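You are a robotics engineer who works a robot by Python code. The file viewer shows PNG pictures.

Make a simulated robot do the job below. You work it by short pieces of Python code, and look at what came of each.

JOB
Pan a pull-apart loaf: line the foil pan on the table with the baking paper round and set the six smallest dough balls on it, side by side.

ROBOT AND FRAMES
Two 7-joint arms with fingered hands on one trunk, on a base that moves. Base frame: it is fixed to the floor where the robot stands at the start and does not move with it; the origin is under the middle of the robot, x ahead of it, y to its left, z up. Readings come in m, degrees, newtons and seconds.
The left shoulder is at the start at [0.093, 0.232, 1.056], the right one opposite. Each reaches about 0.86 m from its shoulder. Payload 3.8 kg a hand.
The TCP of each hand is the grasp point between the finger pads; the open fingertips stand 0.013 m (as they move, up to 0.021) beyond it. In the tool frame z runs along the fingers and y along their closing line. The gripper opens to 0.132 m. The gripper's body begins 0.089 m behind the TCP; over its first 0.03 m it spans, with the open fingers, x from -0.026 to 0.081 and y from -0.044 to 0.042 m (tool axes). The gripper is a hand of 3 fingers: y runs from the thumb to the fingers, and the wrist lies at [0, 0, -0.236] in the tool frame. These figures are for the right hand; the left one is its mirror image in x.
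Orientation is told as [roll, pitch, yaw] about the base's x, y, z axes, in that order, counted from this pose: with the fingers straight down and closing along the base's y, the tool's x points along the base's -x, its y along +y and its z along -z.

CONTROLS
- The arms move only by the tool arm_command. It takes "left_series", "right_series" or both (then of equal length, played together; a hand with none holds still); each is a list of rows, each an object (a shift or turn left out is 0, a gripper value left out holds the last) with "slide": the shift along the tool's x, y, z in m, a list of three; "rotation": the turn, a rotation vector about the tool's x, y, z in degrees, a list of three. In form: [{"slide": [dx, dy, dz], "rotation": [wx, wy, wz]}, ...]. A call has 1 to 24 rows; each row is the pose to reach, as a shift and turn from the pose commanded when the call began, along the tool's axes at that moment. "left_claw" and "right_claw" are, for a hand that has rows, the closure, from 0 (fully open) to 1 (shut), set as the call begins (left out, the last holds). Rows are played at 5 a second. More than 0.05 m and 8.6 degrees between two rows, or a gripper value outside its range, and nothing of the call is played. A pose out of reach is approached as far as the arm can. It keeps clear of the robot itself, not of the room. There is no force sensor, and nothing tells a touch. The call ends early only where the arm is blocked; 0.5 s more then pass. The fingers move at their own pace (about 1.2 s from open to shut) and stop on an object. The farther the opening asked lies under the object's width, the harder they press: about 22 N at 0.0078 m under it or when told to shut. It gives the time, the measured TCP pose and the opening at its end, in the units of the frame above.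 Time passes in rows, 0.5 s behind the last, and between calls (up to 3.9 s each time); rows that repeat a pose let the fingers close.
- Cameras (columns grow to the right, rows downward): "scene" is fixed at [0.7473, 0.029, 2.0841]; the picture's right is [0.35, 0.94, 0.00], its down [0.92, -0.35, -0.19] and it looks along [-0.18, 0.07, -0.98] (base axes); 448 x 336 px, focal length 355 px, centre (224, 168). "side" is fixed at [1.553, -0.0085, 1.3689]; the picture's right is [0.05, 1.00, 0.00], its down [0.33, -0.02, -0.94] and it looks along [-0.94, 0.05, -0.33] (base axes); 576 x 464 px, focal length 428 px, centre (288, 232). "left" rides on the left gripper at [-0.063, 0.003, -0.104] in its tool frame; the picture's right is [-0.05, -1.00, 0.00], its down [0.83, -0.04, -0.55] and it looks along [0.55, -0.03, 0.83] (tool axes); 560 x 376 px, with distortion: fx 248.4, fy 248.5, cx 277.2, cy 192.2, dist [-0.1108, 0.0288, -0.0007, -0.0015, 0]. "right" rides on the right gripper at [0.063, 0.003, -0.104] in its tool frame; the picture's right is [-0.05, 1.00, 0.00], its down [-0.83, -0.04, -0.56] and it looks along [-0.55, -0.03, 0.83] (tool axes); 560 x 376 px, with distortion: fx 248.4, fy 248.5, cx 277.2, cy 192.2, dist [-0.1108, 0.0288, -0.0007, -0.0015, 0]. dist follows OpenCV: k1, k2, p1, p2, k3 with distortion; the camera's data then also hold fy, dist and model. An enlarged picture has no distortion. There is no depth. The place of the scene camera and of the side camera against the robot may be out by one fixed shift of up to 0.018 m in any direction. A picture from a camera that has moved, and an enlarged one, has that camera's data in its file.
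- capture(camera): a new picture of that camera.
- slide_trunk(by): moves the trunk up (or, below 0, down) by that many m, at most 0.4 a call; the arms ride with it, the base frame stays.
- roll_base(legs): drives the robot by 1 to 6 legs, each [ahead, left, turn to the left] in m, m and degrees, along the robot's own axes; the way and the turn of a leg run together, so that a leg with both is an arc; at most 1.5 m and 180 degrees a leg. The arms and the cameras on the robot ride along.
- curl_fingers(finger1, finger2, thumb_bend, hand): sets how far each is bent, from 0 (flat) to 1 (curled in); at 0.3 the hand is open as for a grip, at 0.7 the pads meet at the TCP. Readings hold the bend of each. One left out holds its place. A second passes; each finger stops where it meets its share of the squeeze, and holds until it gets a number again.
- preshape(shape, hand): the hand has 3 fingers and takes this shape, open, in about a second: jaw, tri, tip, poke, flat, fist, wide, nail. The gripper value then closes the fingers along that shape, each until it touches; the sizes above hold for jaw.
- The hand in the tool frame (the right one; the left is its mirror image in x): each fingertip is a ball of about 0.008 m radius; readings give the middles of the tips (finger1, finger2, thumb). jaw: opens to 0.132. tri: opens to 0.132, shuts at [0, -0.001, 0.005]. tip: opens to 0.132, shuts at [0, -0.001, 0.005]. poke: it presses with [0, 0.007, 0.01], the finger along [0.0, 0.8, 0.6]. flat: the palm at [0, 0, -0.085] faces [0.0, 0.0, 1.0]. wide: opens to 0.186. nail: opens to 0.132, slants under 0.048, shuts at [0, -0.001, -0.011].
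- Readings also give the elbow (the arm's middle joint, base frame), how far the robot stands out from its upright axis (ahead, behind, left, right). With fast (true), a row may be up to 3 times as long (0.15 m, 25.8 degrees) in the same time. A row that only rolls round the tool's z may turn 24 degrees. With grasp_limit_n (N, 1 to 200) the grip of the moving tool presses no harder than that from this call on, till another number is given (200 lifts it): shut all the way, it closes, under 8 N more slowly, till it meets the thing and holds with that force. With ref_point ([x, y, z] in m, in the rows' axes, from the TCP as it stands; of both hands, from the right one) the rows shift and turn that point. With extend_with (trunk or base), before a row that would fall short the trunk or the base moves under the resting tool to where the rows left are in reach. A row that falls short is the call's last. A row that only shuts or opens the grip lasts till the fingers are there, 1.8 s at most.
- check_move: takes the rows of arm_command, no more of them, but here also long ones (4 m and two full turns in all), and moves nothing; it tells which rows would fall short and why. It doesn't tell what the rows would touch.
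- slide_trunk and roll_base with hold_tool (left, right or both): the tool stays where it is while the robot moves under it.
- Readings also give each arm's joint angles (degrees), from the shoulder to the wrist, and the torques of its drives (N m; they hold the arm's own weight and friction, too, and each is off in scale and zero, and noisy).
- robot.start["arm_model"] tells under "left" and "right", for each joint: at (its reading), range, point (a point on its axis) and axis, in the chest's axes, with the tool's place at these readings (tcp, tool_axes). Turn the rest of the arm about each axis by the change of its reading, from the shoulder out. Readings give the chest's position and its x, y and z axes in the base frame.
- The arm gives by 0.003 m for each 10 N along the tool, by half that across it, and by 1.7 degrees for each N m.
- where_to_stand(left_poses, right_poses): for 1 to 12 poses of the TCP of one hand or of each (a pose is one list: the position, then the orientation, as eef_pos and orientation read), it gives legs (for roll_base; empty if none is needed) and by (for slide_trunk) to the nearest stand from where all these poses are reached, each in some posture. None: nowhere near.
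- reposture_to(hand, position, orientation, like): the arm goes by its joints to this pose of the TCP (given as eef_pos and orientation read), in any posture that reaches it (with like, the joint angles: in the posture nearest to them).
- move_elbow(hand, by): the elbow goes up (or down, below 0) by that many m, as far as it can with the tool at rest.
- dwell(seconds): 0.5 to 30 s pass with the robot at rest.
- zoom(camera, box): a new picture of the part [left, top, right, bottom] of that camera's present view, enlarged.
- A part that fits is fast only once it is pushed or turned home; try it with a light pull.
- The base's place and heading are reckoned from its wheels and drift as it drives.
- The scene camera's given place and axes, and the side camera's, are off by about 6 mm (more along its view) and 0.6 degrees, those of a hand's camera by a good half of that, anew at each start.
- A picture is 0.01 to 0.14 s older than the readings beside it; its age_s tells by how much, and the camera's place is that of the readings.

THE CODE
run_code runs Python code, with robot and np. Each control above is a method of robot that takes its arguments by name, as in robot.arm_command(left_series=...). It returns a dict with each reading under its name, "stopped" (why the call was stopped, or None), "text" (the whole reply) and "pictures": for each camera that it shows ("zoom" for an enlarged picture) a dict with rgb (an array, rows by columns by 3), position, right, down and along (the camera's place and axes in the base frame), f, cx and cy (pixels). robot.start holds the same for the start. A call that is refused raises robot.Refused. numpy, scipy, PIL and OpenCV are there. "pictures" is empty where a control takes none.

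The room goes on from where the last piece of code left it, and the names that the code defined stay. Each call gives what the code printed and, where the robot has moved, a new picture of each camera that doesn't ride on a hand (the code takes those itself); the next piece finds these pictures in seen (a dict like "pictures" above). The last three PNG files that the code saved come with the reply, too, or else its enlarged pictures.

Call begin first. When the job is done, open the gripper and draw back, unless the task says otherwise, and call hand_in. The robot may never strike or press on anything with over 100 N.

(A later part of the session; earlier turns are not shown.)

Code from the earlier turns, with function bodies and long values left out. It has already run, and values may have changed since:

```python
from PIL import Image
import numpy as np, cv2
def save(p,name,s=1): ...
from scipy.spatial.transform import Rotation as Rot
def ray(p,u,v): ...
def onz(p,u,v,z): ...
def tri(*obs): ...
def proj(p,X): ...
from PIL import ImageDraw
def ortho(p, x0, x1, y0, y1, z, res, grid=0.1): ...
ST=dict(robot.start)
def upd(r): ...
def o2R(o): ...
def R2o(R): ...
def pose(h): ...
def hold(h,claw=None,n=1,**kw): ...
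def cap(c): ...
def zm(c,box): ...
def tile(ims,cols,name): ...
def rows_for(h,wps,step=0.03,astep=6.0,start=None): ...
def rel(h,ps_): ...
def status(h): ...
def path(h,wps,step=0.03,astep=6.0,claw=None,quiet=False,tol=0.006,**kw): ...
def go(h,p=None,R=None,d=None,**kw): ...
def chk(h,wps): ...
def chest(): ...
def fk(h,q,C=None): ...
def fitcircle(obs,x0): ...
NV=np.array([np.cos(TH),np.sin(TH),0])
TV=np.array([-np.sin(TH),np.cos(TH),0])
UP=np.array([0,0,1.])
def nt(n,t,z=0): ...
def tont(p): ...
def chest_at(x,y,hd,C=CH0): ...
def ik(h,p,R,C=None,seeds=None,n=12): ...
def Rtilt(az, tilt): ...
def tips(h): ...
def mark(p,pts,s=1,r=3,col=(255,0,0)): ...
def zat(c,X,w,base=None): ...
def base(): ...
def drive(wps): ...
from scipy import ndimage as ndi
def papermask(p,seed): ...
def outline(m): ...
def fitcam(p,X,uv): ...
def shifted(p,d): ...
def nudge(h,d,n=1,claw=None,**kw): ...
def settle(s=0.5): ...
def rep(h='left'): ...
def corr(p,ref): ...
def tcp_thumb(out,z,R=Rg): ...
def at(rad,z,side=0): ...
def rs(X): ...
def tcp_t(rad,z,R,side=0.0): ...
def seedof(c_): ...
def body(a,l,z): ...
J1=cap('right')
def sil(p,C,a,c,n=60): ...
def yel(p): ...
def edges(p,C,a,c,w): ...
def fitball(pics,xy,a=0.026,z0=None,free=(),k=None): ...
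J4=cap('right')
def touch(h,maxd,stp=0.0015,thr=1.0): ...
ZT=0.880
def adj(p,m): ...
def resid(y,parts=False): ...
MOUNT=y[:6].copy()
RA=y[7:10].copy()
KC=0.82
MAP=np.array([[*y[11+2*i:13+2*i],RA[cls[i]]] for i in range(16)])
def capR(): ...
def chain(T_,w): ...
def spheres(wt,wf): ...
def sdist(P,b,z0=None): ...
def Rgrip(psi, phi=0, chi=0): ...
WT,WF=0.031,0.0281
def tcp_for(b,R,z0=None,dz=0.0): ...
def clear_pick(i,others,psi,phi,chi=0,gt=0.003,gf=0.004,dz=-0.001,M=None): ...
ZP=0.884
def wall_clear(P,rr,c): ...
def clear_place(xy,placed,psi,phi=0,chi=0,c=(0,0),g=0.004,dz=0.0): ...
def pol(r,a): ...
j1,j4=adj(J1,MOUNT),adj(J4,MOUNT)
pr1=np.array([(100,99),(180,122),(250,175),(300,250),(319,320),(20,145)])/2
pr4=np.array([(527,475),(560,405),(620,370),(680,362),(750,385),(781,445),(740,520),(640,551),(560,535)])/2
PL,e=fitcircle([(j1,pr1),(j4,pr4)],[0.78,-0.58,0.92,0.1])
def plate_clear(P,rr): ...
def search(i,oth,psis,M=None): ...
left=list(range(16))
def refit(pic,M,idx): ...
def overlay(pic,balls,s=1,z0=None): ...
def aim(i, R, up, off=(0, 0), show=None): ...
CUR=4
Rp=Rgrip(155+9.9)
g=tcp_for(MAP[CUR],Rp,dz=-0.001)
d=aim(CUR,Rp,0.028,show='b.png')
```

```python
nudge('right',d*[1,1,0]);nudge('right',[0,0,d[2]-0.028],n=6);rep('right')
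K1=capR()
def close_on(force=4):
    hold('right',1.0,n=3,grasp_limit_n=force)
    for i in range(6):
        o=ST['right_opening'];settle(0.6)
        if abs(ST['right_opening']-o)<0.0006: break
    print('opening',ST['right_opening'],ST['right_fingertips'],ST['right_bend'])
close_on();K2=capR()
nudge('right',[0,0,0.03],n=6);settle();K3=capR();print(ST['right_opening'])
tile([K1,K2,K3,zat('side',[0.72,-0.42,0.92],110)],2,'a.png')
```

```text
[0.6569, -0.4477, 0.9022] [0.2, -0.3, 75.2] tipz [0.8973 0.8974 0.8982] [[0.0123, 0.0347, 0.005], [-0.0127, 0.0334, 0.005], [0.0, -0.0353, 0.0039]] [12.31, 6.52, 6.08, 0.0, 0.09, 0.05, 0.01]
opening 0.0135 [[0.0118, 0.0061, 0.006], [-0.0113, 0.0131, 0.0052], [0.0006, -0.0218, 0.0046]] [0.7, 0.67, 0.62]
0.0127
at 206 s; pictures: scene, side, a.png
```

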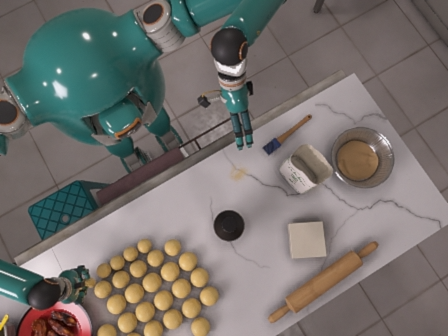

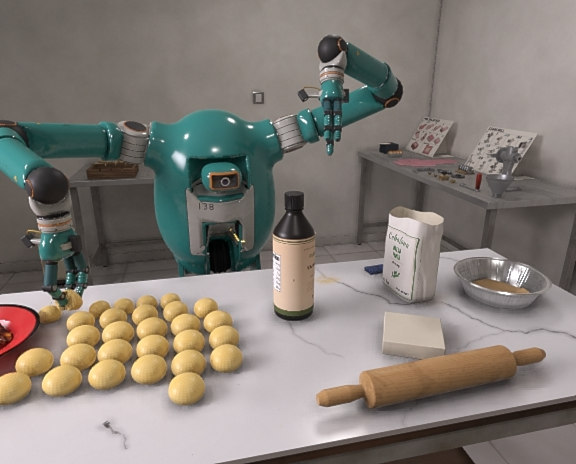

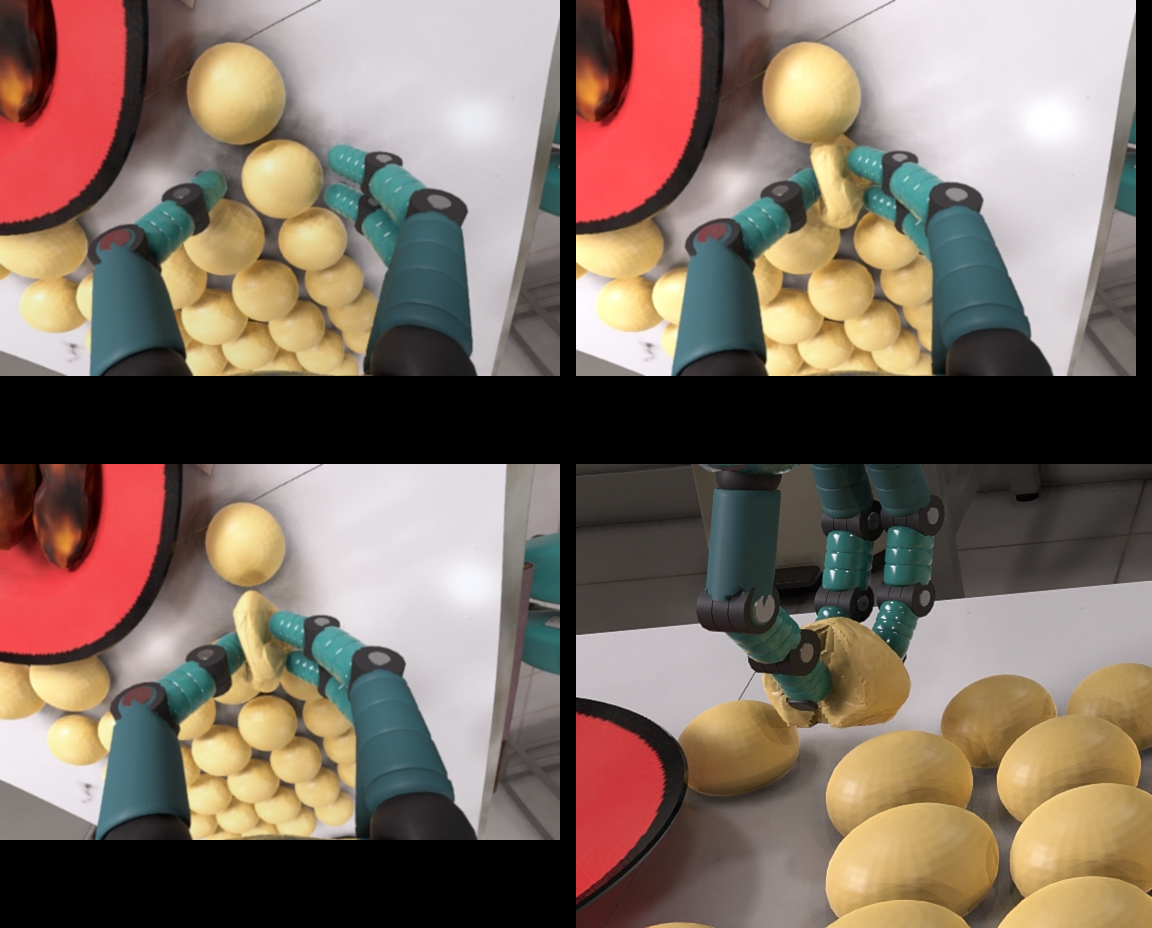

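```python
p,R=pose('right');print(p,tont(p))
tg=nt(0.505,-0.53,0.9)
dd=tg-p;dd[2]=0
nudge('right',dd+[0,0,0.0],n=5)
nudge('right',[0,0,0.9035-pose('right')[0][2]],n=5);rep('right')
def look(w=70):
    p,R=pose('right');c_=capR()
    u,v=proj(c_,p+R@[0,0,0.004])[0]
    z=adj(zm('right',[u-90,v-60,u+90,v+60]),MOUNT)
    return z,zat('side',p+SOFF,w)
SOFF=np.array([0.055,0.02,0.008])
ims=list(look())
hold('right',1-0.020/0.132,n=3);settle(2.0);print(ST['right_opening'],ST['right_fingertips'])
ims+=list(look())
tile(ims,2,'a.png')
```

```text
[ 0.658  -0.4496  0.9331] [ 0.571 -0.556]
[0.5888, -0.4348, 0.904] [0.2, -0.4, 75.3] tipz [0.899  0.8991 0.8998] [[0.0116, 0.0042, 0.0049], [-0.0116, 0.0116, 0.005], [-0.0004, -0.0208, 0.0041]] [10.04, 5.09, 5.28, -0.26, 0.02, 0.11, 0.0]
0.0215 [[0.0122, 0.0182, 0.0049], [-0.012, 0.0194, 0.0053], [0.0, -0.0182, 0.0039]]
at 212 s; pictures: scene, side, a.png
```

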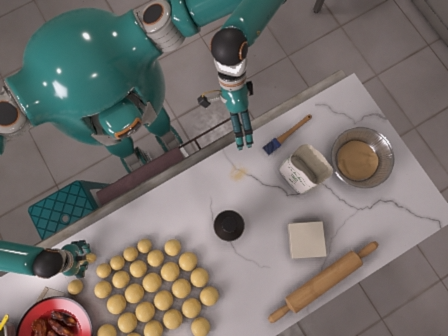

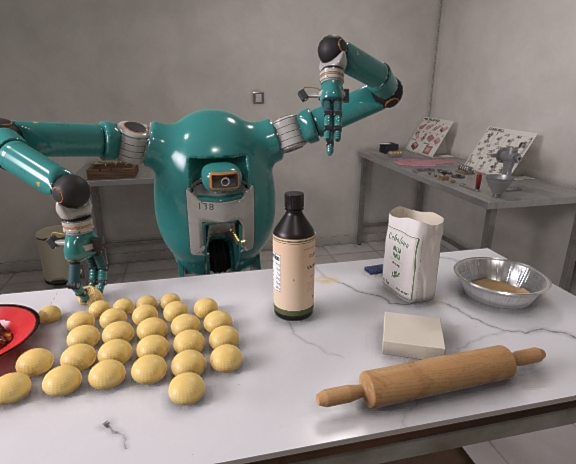

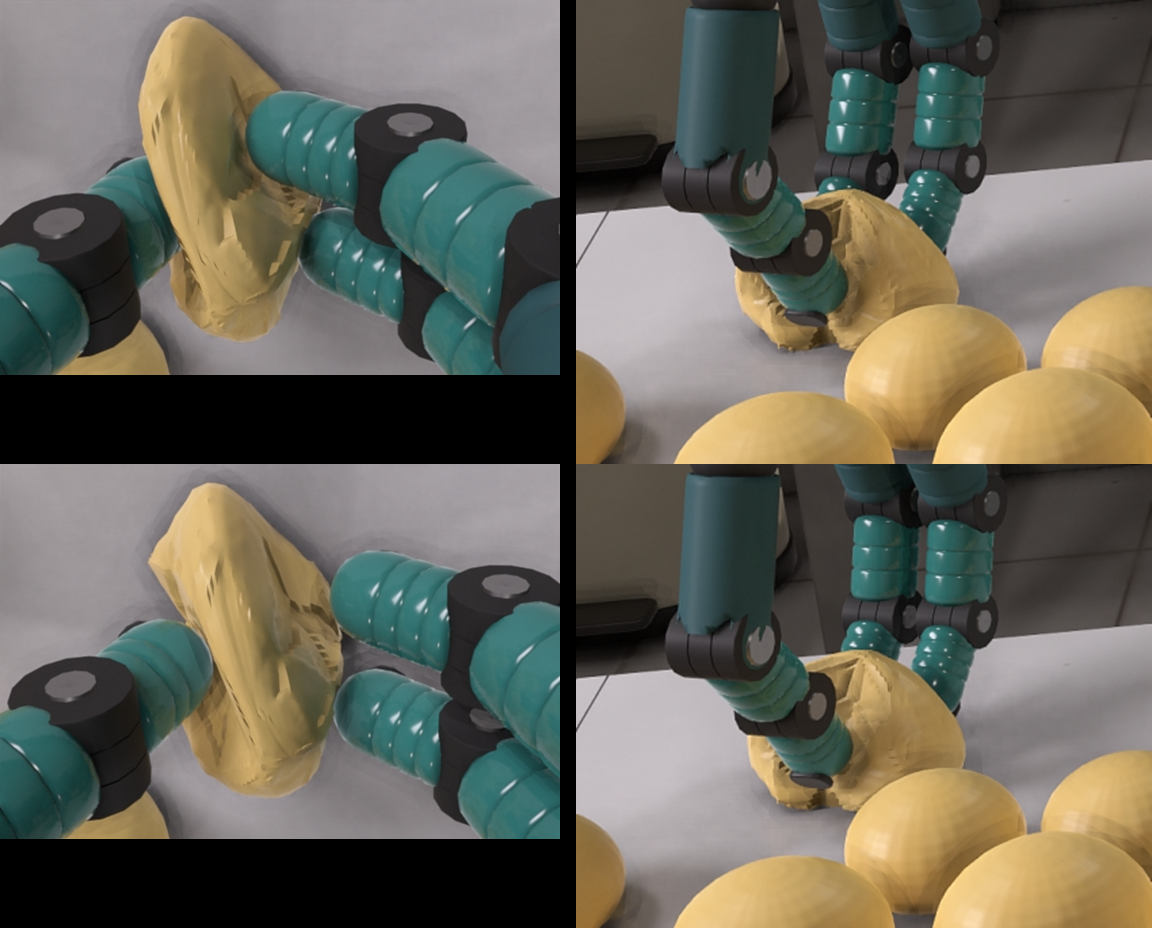

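```python
hold('right',1-0.035/0.132,n=3);settle(1.0)
hold('right',0.5,n=3);settle(1.0);print(ST['right_opening'])
ims=list(look())
settle(10.0)
ims+=list(look())
tile(ims,2,'a.png')
```

```text
0.0651
at 226 s; pictures: scene, side, a.png
```

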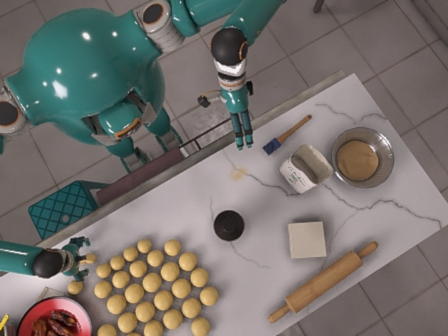

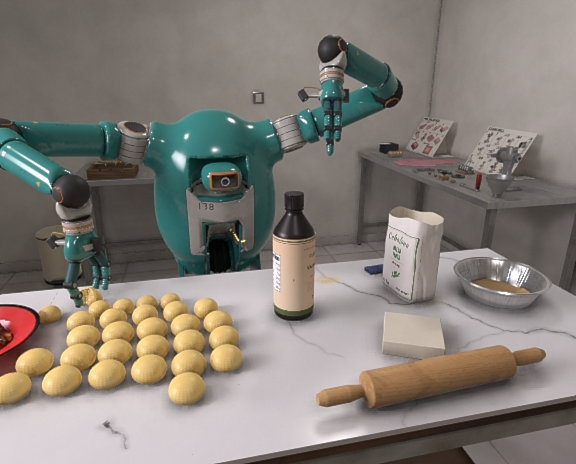

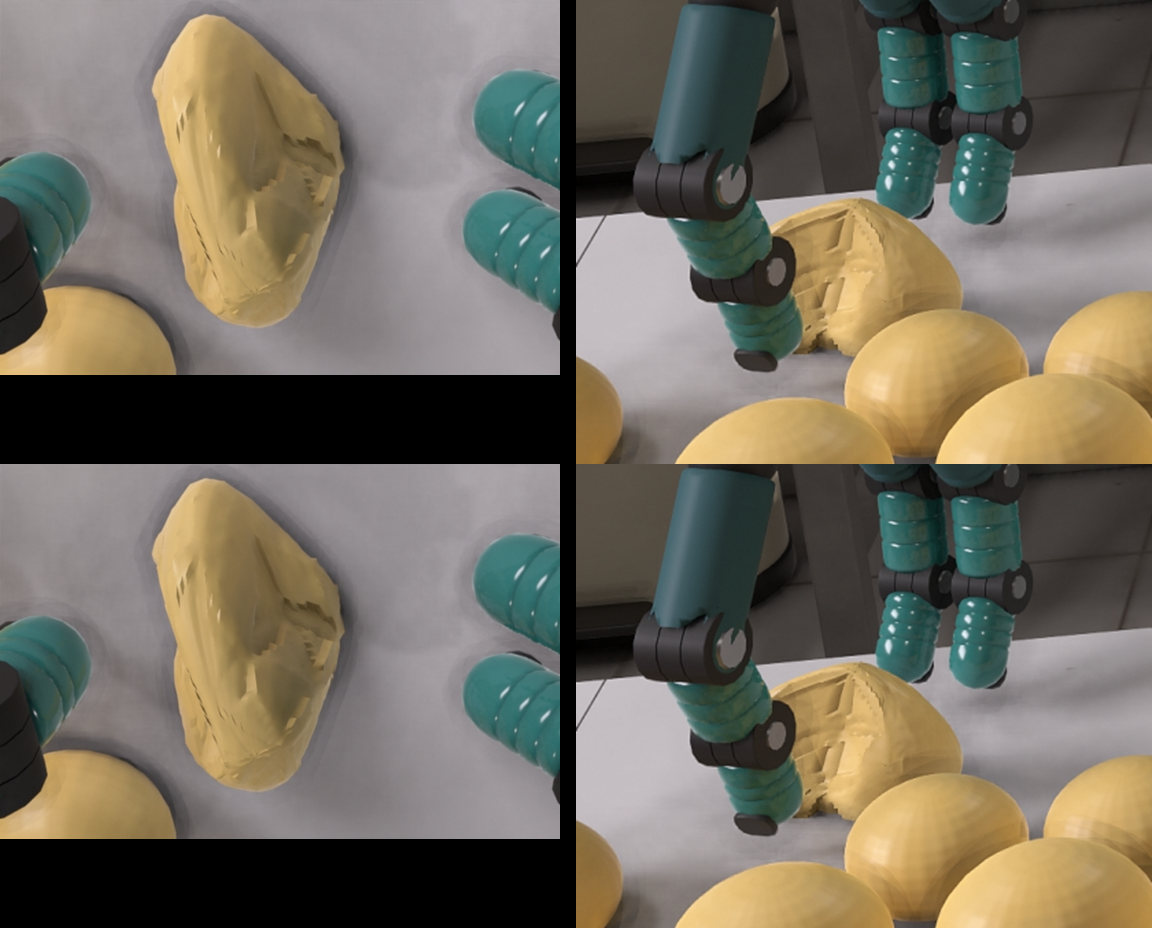

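```python
def bgmask(p):
    x=p['rgb'].astype(float);Y=(x[...,0]+x[...,1])/2-x[...,2];mx=x.max(2);mn=x.min(2)
    return (Y<0.10*mx)&(mn>75)&((mx-mn)<0.17*mx)
def hull(pics,c,z0=None,half=0.04,res=0.001,top=0.06,votes=1):
    z0=ZT if z0 is None else z0
    g=np.arange(-half,half+1e-9,res);zs=np.arange(res/2,top,res)
    X,Y,Zz=np.meshgrid(c[0]+g,c[1]+g,z0+zs,indexing='ij');P=np.stack([X.ravel(),Y.ravel(),Zz.ravel()],1);cnt=np.zeros(len(P),int)
    for p in pics:
        m=bgmask(p);uv=np.round(proj(p,P)-0.5).astype(int);ok=(uv[:,0]>=0)&(uv[:,0]<m.shape[1])&(uv[:,1]>=0)&(uv[:,1]<m.shape[0])
        cnt[ok]+=m[uv[ok,1],uv[ok,0]]
    Vx=(cnt<votes).reshape(X.shape);Vx=ndi.binary_opening(Vx,iterations=2);l,n=ndi.label(Vx);k=l[len(g)//2,len(g)//2,int(0.015/res)]
    Vx=l==k;Q=P[Vx.ravel()];return Q,Vx
def describe(Q,z0=None):
    z0=ZT if z0 is None else z0
    c=Q.mean(0);w,v=np.linalg.eigh(np.cov((Q-c).T))
    print('centre',c.round(4),tont(c),'vol cm3 %.1f'%(len(Q)/1000),'ellipsoid axes mm',(2*np.sqrt(5*w)*1000).round(1),'top %.1f'%((Q[:,2].max()-z0)*1000))
    print('widths by table azimuth',{a:round(float(np.ptp(Q@(NV*np.cos(np.radians(a))+TV*np.sin(np.radians(a))))*1000+1)) for a in range(0,180,15)})
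    return c
def camlook(c,psi,lean,dist):
    # tool pose so that the camera looks at c; lean>0 makes the view flatter
    R=Rgrip(psi+9.9)@Rot.from_euler('y',lean,degrees=True).as_matrix()
    al=np.array([-0.55,-0.03,0.83]);al=Rot.from_euler('y',8,degrees=True).as_matrix()@al
    return np.array(c)-R@(np.array([0.063,0.003,-0.104])+al*dist),R
def scan(c,views_,name='a.png'):
    out=[]
    for psi,lean,dist in views_:
        p,R=camlook(c,psi,lean,dist)
        lo=(p+spheres(.075,.075)[:,:3]@R.T)[:,2].min()
        if lo<0.95: p=p+UP*(0.95-lo)
        path('right',[(p,R)],claw=0.0,quiet=True,astep=8,step=0.04,grasp_limit_n=20);settle(0.5)
        c_=capR();u,v=proj(c_,c)[0];u=np.clip(u,75,485);v=np.clip(v,51,325)
        out.append(adj(zm('right',[u-75,v-50,u+75,v+50]),MOUNT))
    tile([Image.fromarray(o['rgb'].astype(np.uint8)).resize((420,282)) for o in out],4,name);return out
LC=pose('right')[0].copy();LC[2]=ZT+0.02
nudge('right',[0,0,0.07],n=6)
for v_ in [(155,0,.19),(90,-20,.2)]:
    p,R=camlook(LC,*v_);print(p,R2o(R),R[:,2])
```

```text
[ 0.58066466 -0.45179207  0.96670886] [ 0.   0.  74.9] [ 0.  0. -1.]
[ 0.54095027 -0.4397836   0.96332145] [  0.  -20.    9.9] [ 0.33692723  0.05880322 -0.93969262]
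at 228 s; pictures: scene, side
```

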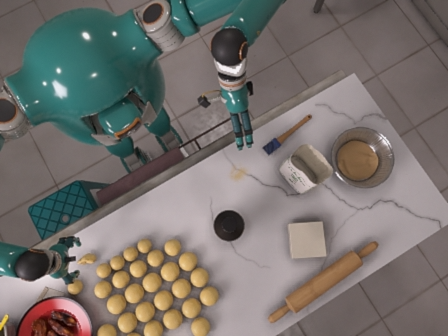

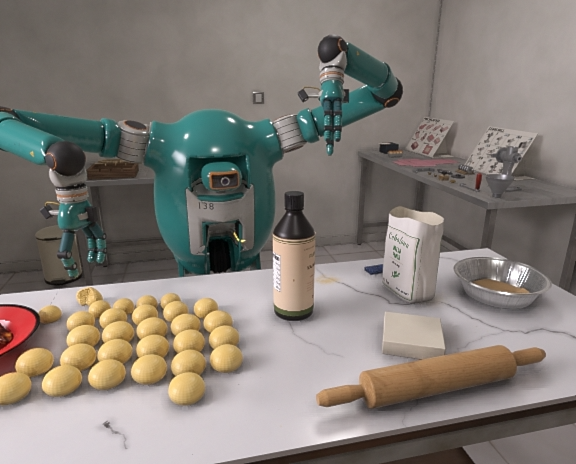

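```python
VS=[(155,-30,.21),(155,12,.19),(110,-20,.21),(65,12,.19),(65,-25,.21),(20,-25,.21),(-25,-30,.21),(-25,12,.19)]
c=chk('right',[camlook(LC,*v_) for v_ in VS])
if 'every row is in reach' in c['text']:
    SC1=scan(LC,VS);Q,Vx=hull(SC1,LC);cL=describe(Q)
    def slices(Vx,name='b.png'):
        ims=[Image.fromarray((Vx[::-1,::-1,k]*255).astype(np.uint8)).resize((243,243),0).convert('RGB') for k in range(3,50,6)];tile(ims,4,name)
    slices(Vx)
```

```text
right hand would fall short: row 5, 7, 8 (row 5: joint 4 at its end (1 is at the shoulder); short by 0.005 m and 3.0 degrees; another posture of the arm reaches the last pose; with extend_with the robot looks for a place from which the rows are in reach)
right fingertips at the last pose, as now bent (base frame): [[0.635, -0.427, 0.967], [0.629, -0.45, 0.962], [0.552, -0.417, 0.966]]
at 228 s; pictures: scene, side
```

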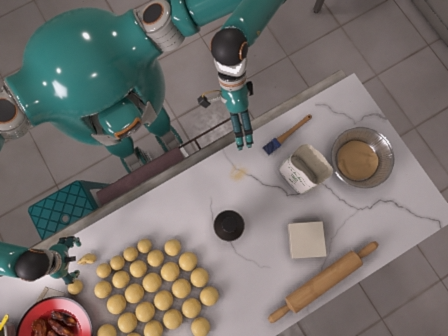

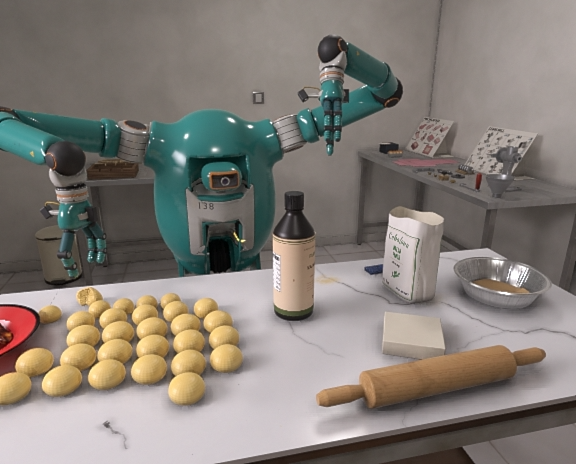

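```python
def slices(Vx,name='b.png'):
    ims=[Image.fromarray((Vx[::-1,::-1,k]*255).astype(np.uint8)).resize((243,243),0).convert('RGB') for k in range(3,50,6)];tile(ims,4,name)
VS=[(190,-25,.21),(155,-30,.21),(155,12,.19),(115,-18,.21),(65,12,.19),(65,-12,.21),(20,-12,.21),(-20,-15,.21)]
c=chk('right',[camlook(LC,*v_) for v_ in VS])
if 'every row is in reach' in c['text']:
    SC1=scan(LC,VS);Q,Vx=hull(SC1,LC);cL=describe(Q);slices(Vx)
```

```text
every row is in reach
right fingertips at the last pose, as now bent (base frame): [[0.642, -0.382, 0.967], [0.638, -0.405, 0.973], [0.559, -0.379, 0.971]]
centre [ 0.5952 -0.4343  0.897 ] [ 0.512 -0.53 ] vol cm3 40.0 ellipsoid axes mm [30.1 46.5 60.1] top 46.5
widths by table azimuth {0: 38, 15: 42, 30: 49, 45: 55, 60: 58, 75: 59, 90: 56, 105: 51, 120: 45, 135: 40, 150: 35, 165: 34}
at 245 s; pictures: scene, side, a.png, b.png
```

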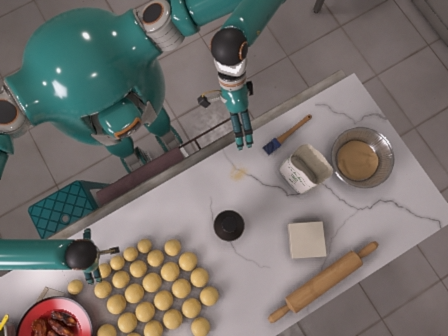

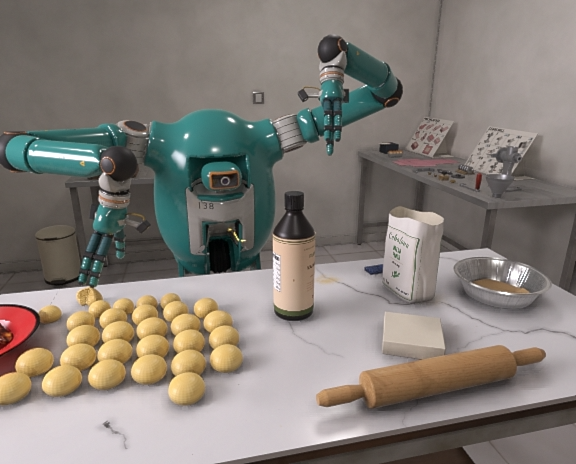

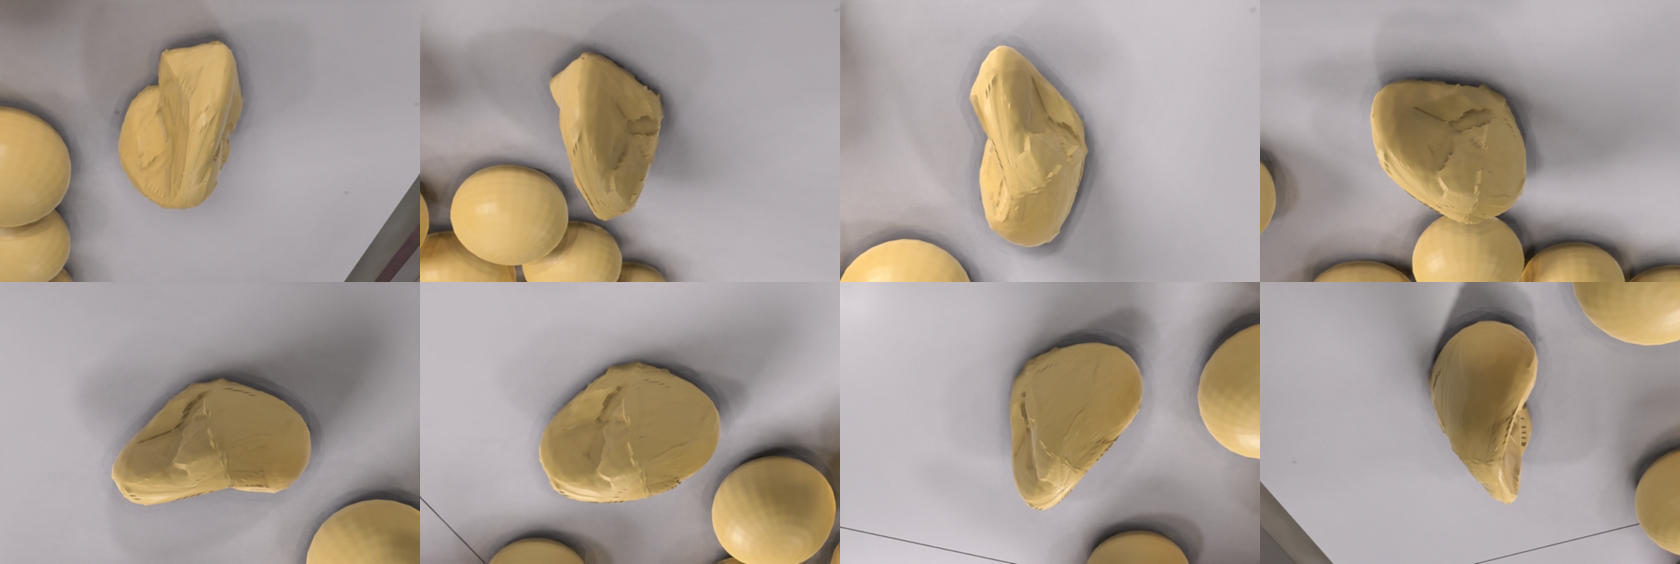

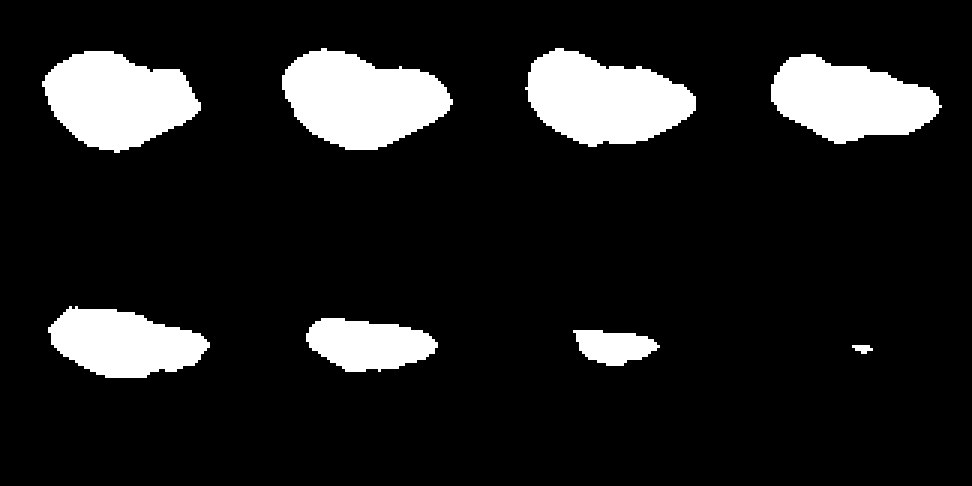

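```python
def adir(a): return NV*np.cos(np.radians(a))+TV*np.sin(np.radians(a))
def ends(Q,a,h0,h1,z0=None):
    z0=ZT if z0 is None else z0
    S=Q[(Q[:,2]>z0+h0)&(Q[:,2]<z0+h1)];s=S@adir(a)
    A_=S[s<s.min()+0.004].mean(0);B_=S[s>s.max()-0.007].mean(0);return A_,B_,s.min(),s.max()
A_,B_,s0,s1=ends(Q,70,0.012,0.024);dv=B_-A_;aa=np.degrees(np.arctan2(dv@TV,dv@NV));print(tont(A_),tont(B_),aa,s1-s0)
A_,B_,s0,s1=ends(Q,aa,0.012,0.024)
mid=(A_+B_)/2;mid=mid+adir(aa)*((s0+s1)/2-mid@adir(aa))
def claw_for(o): return float(1-o/0.1315)
def grip(o,n=3,**kw):
    hold('right',claw_for(o),n=n,**kw);settle(0.5);print('opening',ST['right_opening'],ST['right_fingertips'])
Rs=Rgrip(aa+9.9);g=np.array([mid[0],mid[1],ZT+0.018+0.0045])
path('right',[(g+[0,0,0.075],Rs)],claw=claw_for(0.070),astep=8);settle()
nudge('right',g+[0,0,0.035]-pose('right')[0],n=4);settle()
ims=list(look())
nudge('right',g-pose('right')[0],n=5);settle();rep('right')
ims+=list(look());tile(ims,2,'a.png')
```

```text
[ 0.505 -0.557] [ 0.521 -0.509] 71.37278459780136 0.057870348519462766
right pos [0.5979, -0.4381, 0.9777] ori [0.4, 0.4, -8.6] open 0.0698 q [71.7, 84.7, -59.9, 111.1, 96.0, -87.2, -29.0] elbow [0.3949, -0.6543, 1.2229]
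[0.599, -0.4357, 0.9031] [0.1, 0.2, -8.8] tipz [0.8973 0.8979 0.8982] [[0.0121, 0.0431, 0.0059], [-0.0125, 0.0429, 0.0052], [0.0, -0.0438, 0.0048]] [11.16, 7.82, 6.12, 0.45, 0.22, -0.02, -0.05]
at 252 s; pictures: scene, side, a.png
```

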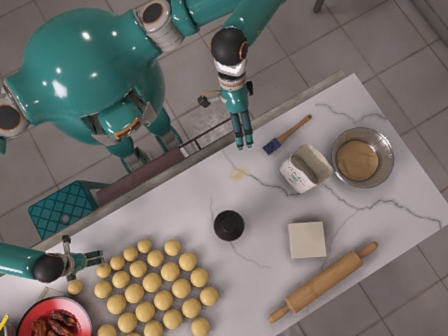

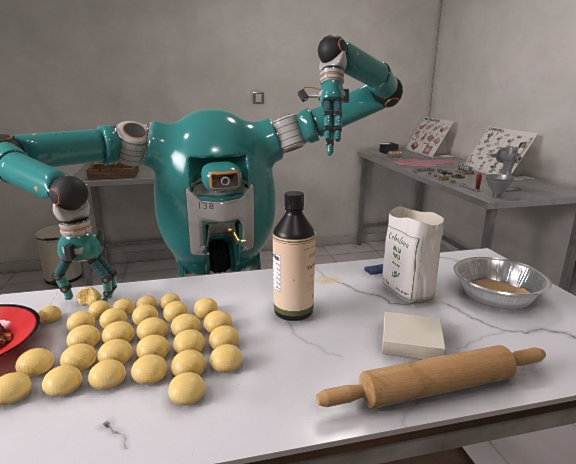

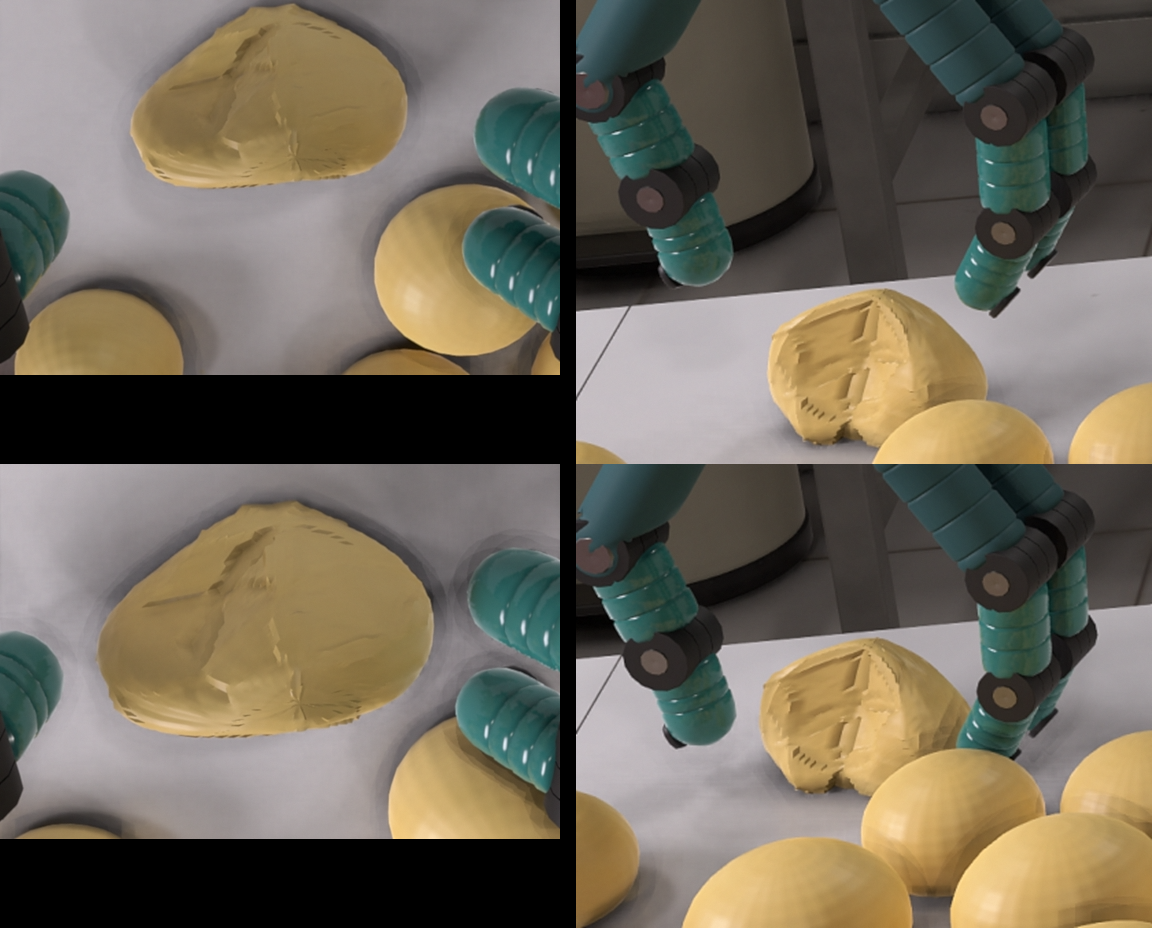

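```python
nudge('right',pose('right')[1]@[0.002,0,0],grasp_limit_n=7)
ims=[]
for o in (0.054,0.048,0.043):
    grip(o);ims+=list(look())
tile(ims,2,'a.png')
```

```text
opening 0.0543 [[0.0113, 0.0348, 0.0049], [-0.0112, 0.0345, 0.0049], [-0.0004, -0.036, 0.004]]
opening 0.042 [[0.0119, 0.03, 0.0051], [-0.012, 0.0299, 0.006], [-0.0003, -0.0318, 0.0055]]
opening 0.0429 [[0.0119, 0.03, 0.0051], [-0.0126, 0.0297, 0.0056], [-0.0003, -0.031, 0.0038]]
at 258 s; pictures: scene, side, a.png
```

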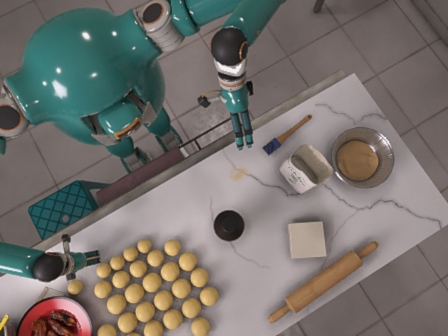

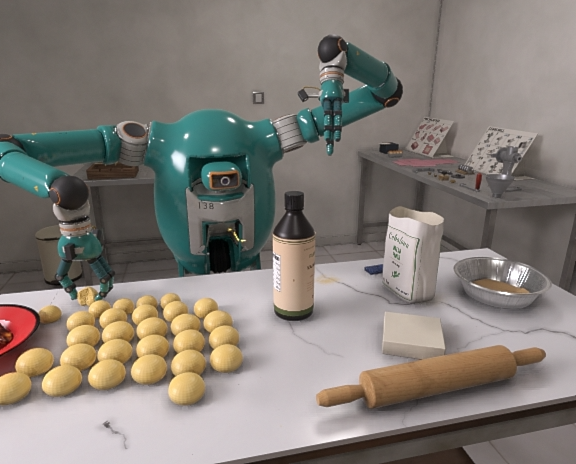

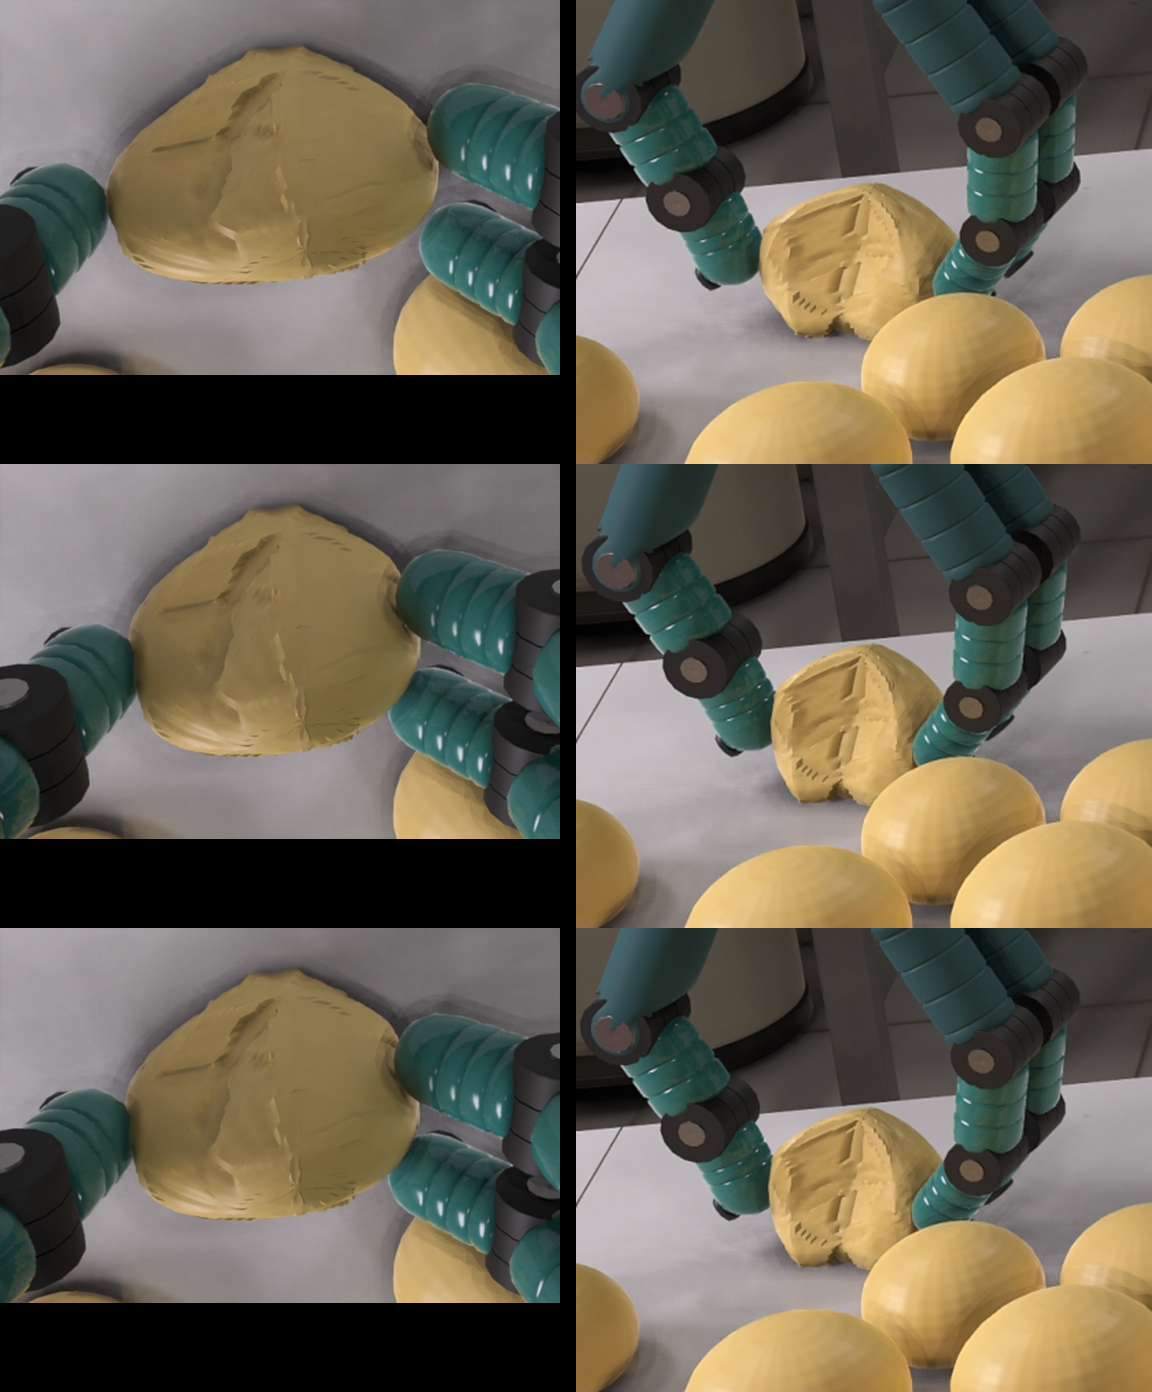

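```python
def bend_for(w): return float(0.3+(0.075-w)/0.166)
def curl(wf,wt=None,wait=0.5,quiet=False):
    wt=wf if wt is None else wt
    upd(robot.curl_fingers(finger1=bend_for(wf),finger2=bend_for(wf),thumb_bend=bend_for(wt),hand='right'))
    if wait: settle(wait)
    if not quiet: print('asked',wf,wt,'opening',ST['right_opening'],ST['right_fingertips'],ST['right_bend'])
curl(0.0275);ims=list(look())
nudge('right',[0,0,0.012],n=4);settle();ims+=list(look());print(ST['right_fingertips'])
tile(ims,2,'a.png')
```

```text
asked 0.0275 0.0275 opening 0.0453 [[0.0118, 0.0284, 0.005], [-0.0115, 0.0277, 0.0047], [-0.0005, -0.0297, 0.005]] [0.57, 0.58, 0.58]
[[0.0118, 0.0284, 0.005], [-0.0115, 0.0277, 0.0047], [-0.0005, -0.0297, 0.005]]
at 261 s; pictures: scene, side, a.png
```

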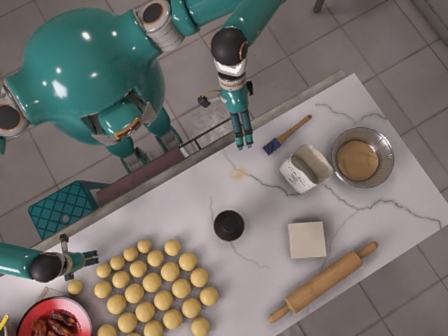

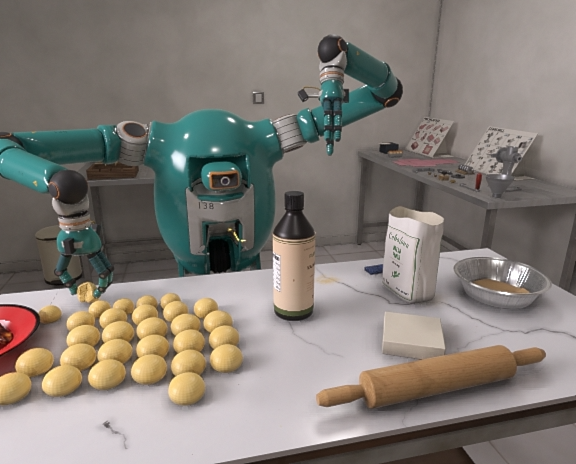

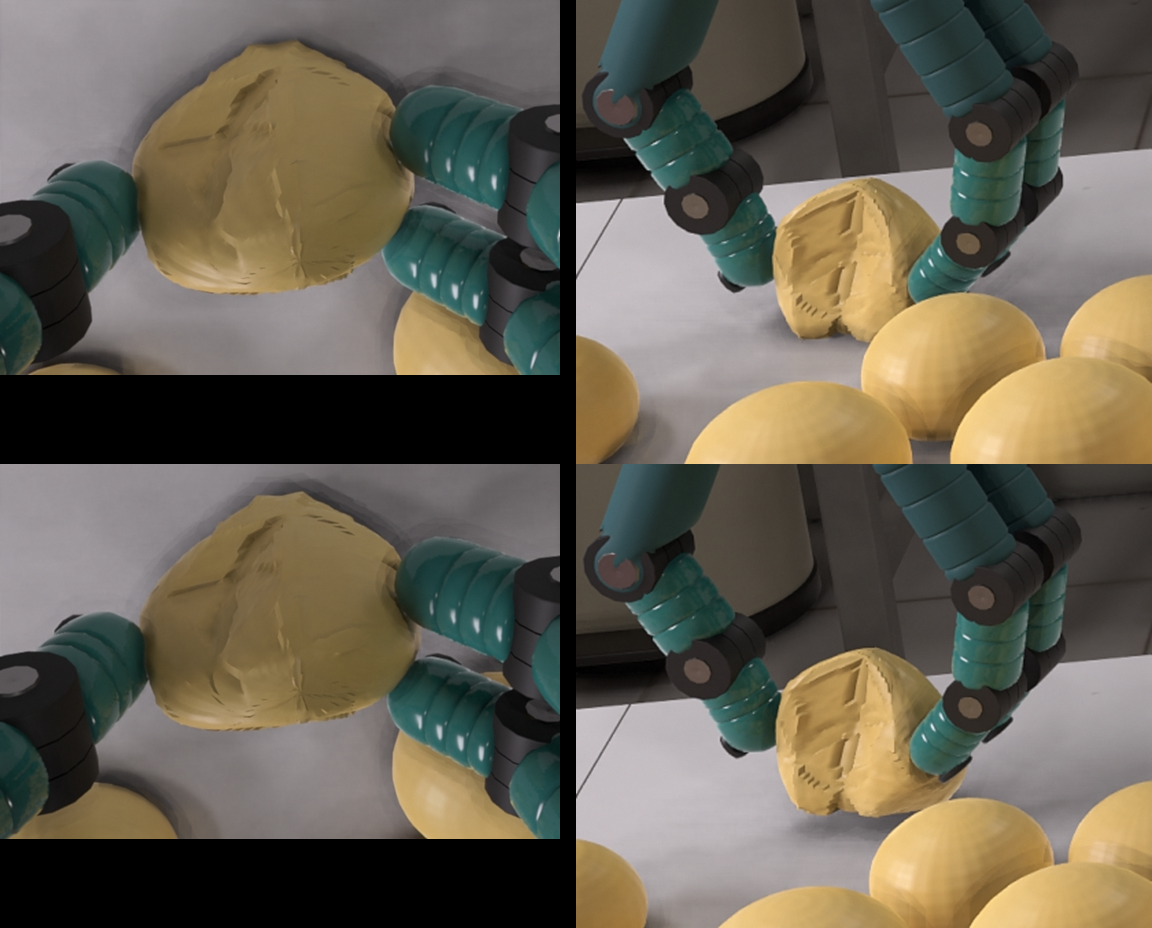

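```python
p,R=pose('right')
WS=nt(0.535,-0.21,0)
path('right',[(nt(0.505,-0.52,0.935),R),(nt(0.505,-0.30,0.935),R),(WS+UP*0.93,R)],step=0.015);settle()
ims=list(look())
nudge('right',[0,0,0.9005-pose('right')[0][2]],n=6);settle();rep('right')
ims+=list(look())
curl(0.036)
ims+=list(look())
tile(ims,2,'a.png')
```

```text
right pos [0.5587, -0.1138, 0.9289] ori [0.0, 0.3, -8.8] open 0.0442 q [86.2, 33.6, -68.9, 96.8, 84.2, -91.9, 7.5] elbow [0.524, -0.4115, 1.1572]
[0.561, -0.1155, 0.9039] [0.0, 0.2, -8.9] tipz [0.8989 0.8992 0.9002] [[0.0114, 0.0284, 0.005], [-0.0115, 0.0277, 0.0047], [-0.0004, -0.0269, 0.0037]] [13.6, 4.57, 4.85, 0.68, -0.16, -0.01, -0.08]
asked 0.036 0.036 opening 0.0569 [[0.0126, 0.0358, 0.004], [-0.0113, 0.0369, 0.0051], [-0.0005, -0.0357, 0.0044]] [0.53, 0.53, 0.54]
at 270 s; pictures: scene, side, a.png
```

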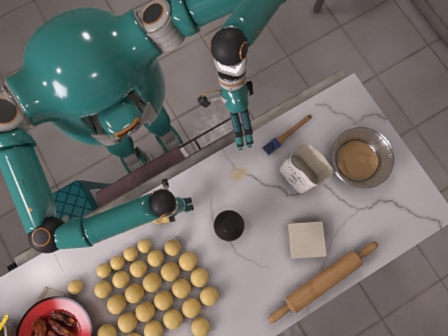

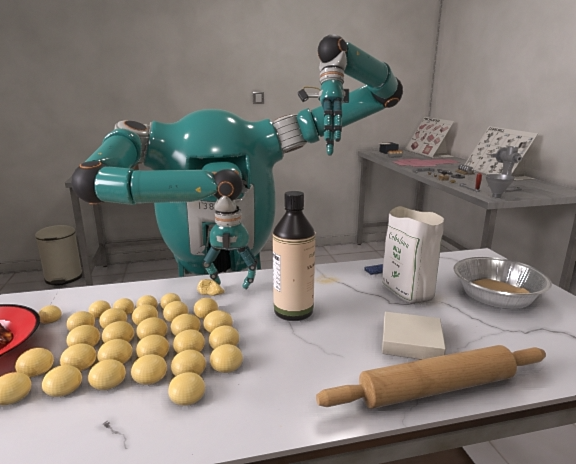

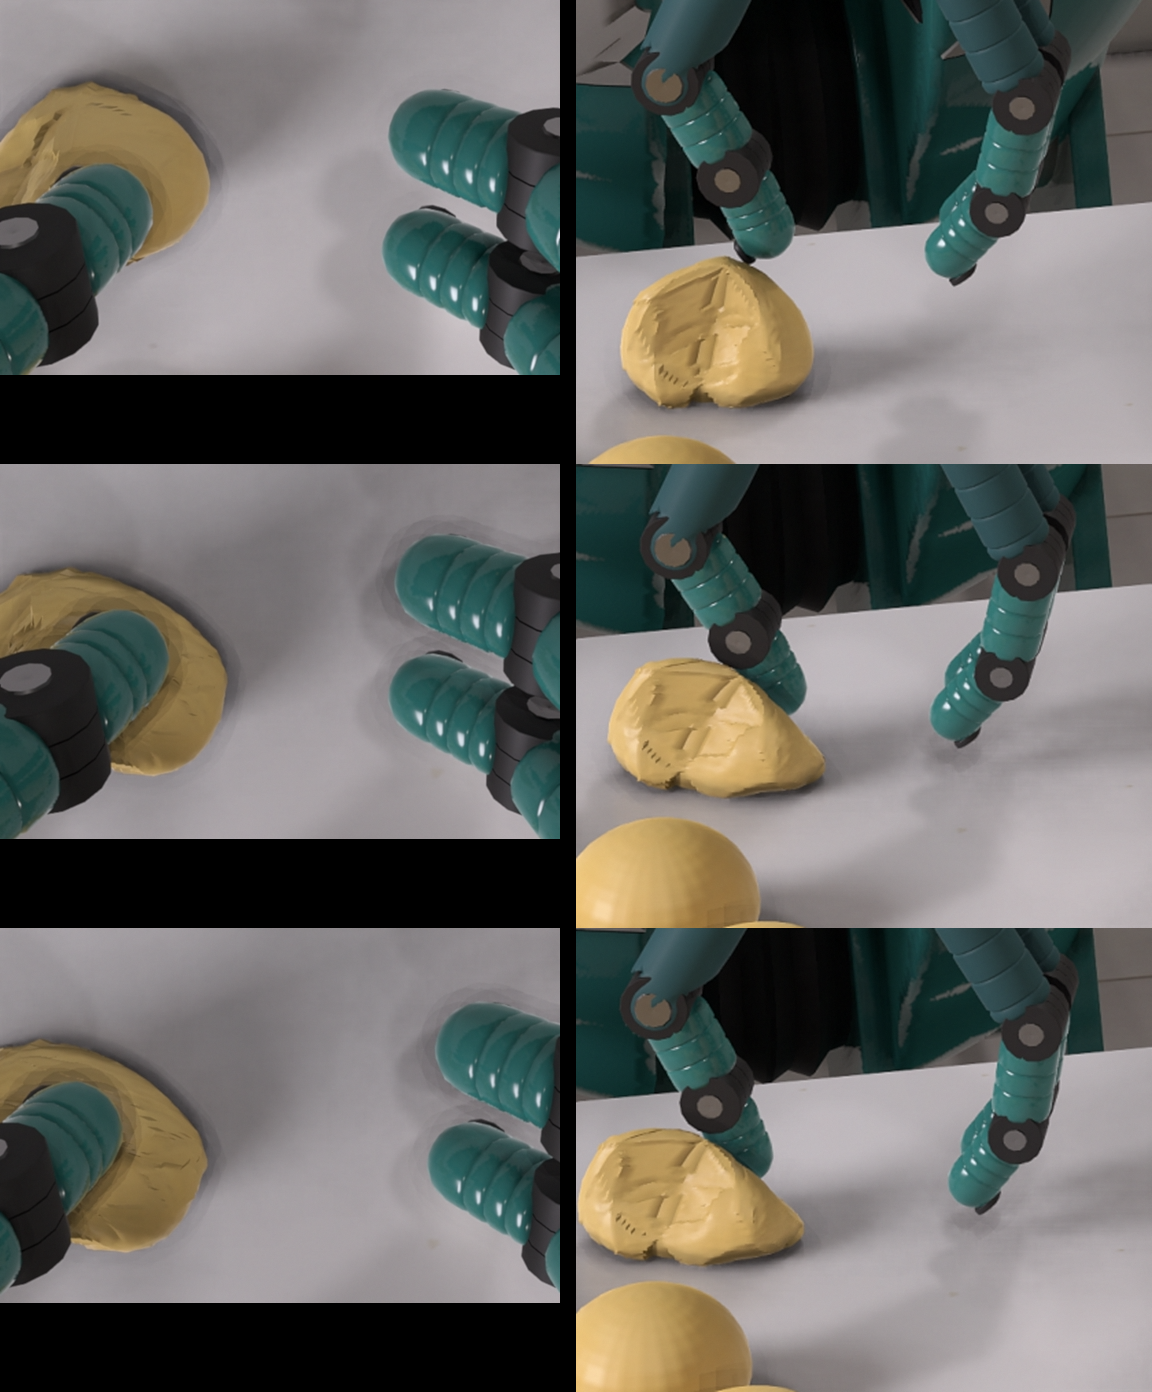

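```python
nudge('right',np.array([0,0,0.07])+pose('right')[1]@[0,0.01,0],n=7)
LC=pose('right')[0]+pose('right')[1]@[0,-0.058,0];LC[2]=ZT+0.018;print(tont(LC))
VS=[(190,-25,.21),(150,-30,.21),(155,12,.19),(110,-20,.21),(65,12,.19),(65,-20,.21),(20,-12,.21),(-20,-10,.21)]
c=chk('right',[camlook(LC,*v_) for v_ in VS])
for v_ in VS:
    p,R=camlook(LC,*v_);print(v_,'tcp',tont(p),'wrist',tont(p-0.236*R[:,2]),(p-0.236*R[:,2])[2].round(3),'cam',tont(p+R@[0.08,0,-0.104]))
```

```text
[ 0.517 -0.254]
every row is in reach
right fingertips at the last pose, as now bent (base frame): [[0.602, -0.117, 0.968], [0.598, -0.141, 0.972], [0.528, -0.116, 0.971]]
(190, -25, 0.21) tcp [ 0.524 -0.314] wrist [ 0.542 -0.413] 1.177 cam [ 0.545 -0.429]
(150, -30, 0.21) tcp [ 0.481 -0.31 ] wrist [ 0.422 -0.412] 1.162 cam [ 0.421 -0.415]
(155, 12, 0.19) tcp [ 0.513 -0.257] wrist [ 0.534 -0.213] 1.198 cam [ 0.489 -0.308]
(110, -20, 0.21) tcp [ 0.465 -0.27 ] wrist [ 0.389 -0.298] 1.19 cam [ 0.361 -0.308]
(65, 12, 0.19) tcp [ 0.514 -0.25 ] wrist [ 0.559 -0.271] 1.198 cam [ 0.463 -0.226]
(65, -20, 0.21) tcp [ 0.469 -0.228] wrist [ 0.396 -0.194] 1.19 cam [ 0.369 -0.182]
(20, -12, 0.21) tcp [ 0.505 -0.212] wrist [ 0.488 -0.166] 1.206 cam [ 0.471 -0.118]
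(-20, -10, 0.21) tcp [ 0.534 -0.217] wrist [ 0.548 -0.178] 1.209 cam [ 0.567 -0.126]
at 272 s; pictures: scene, side
```

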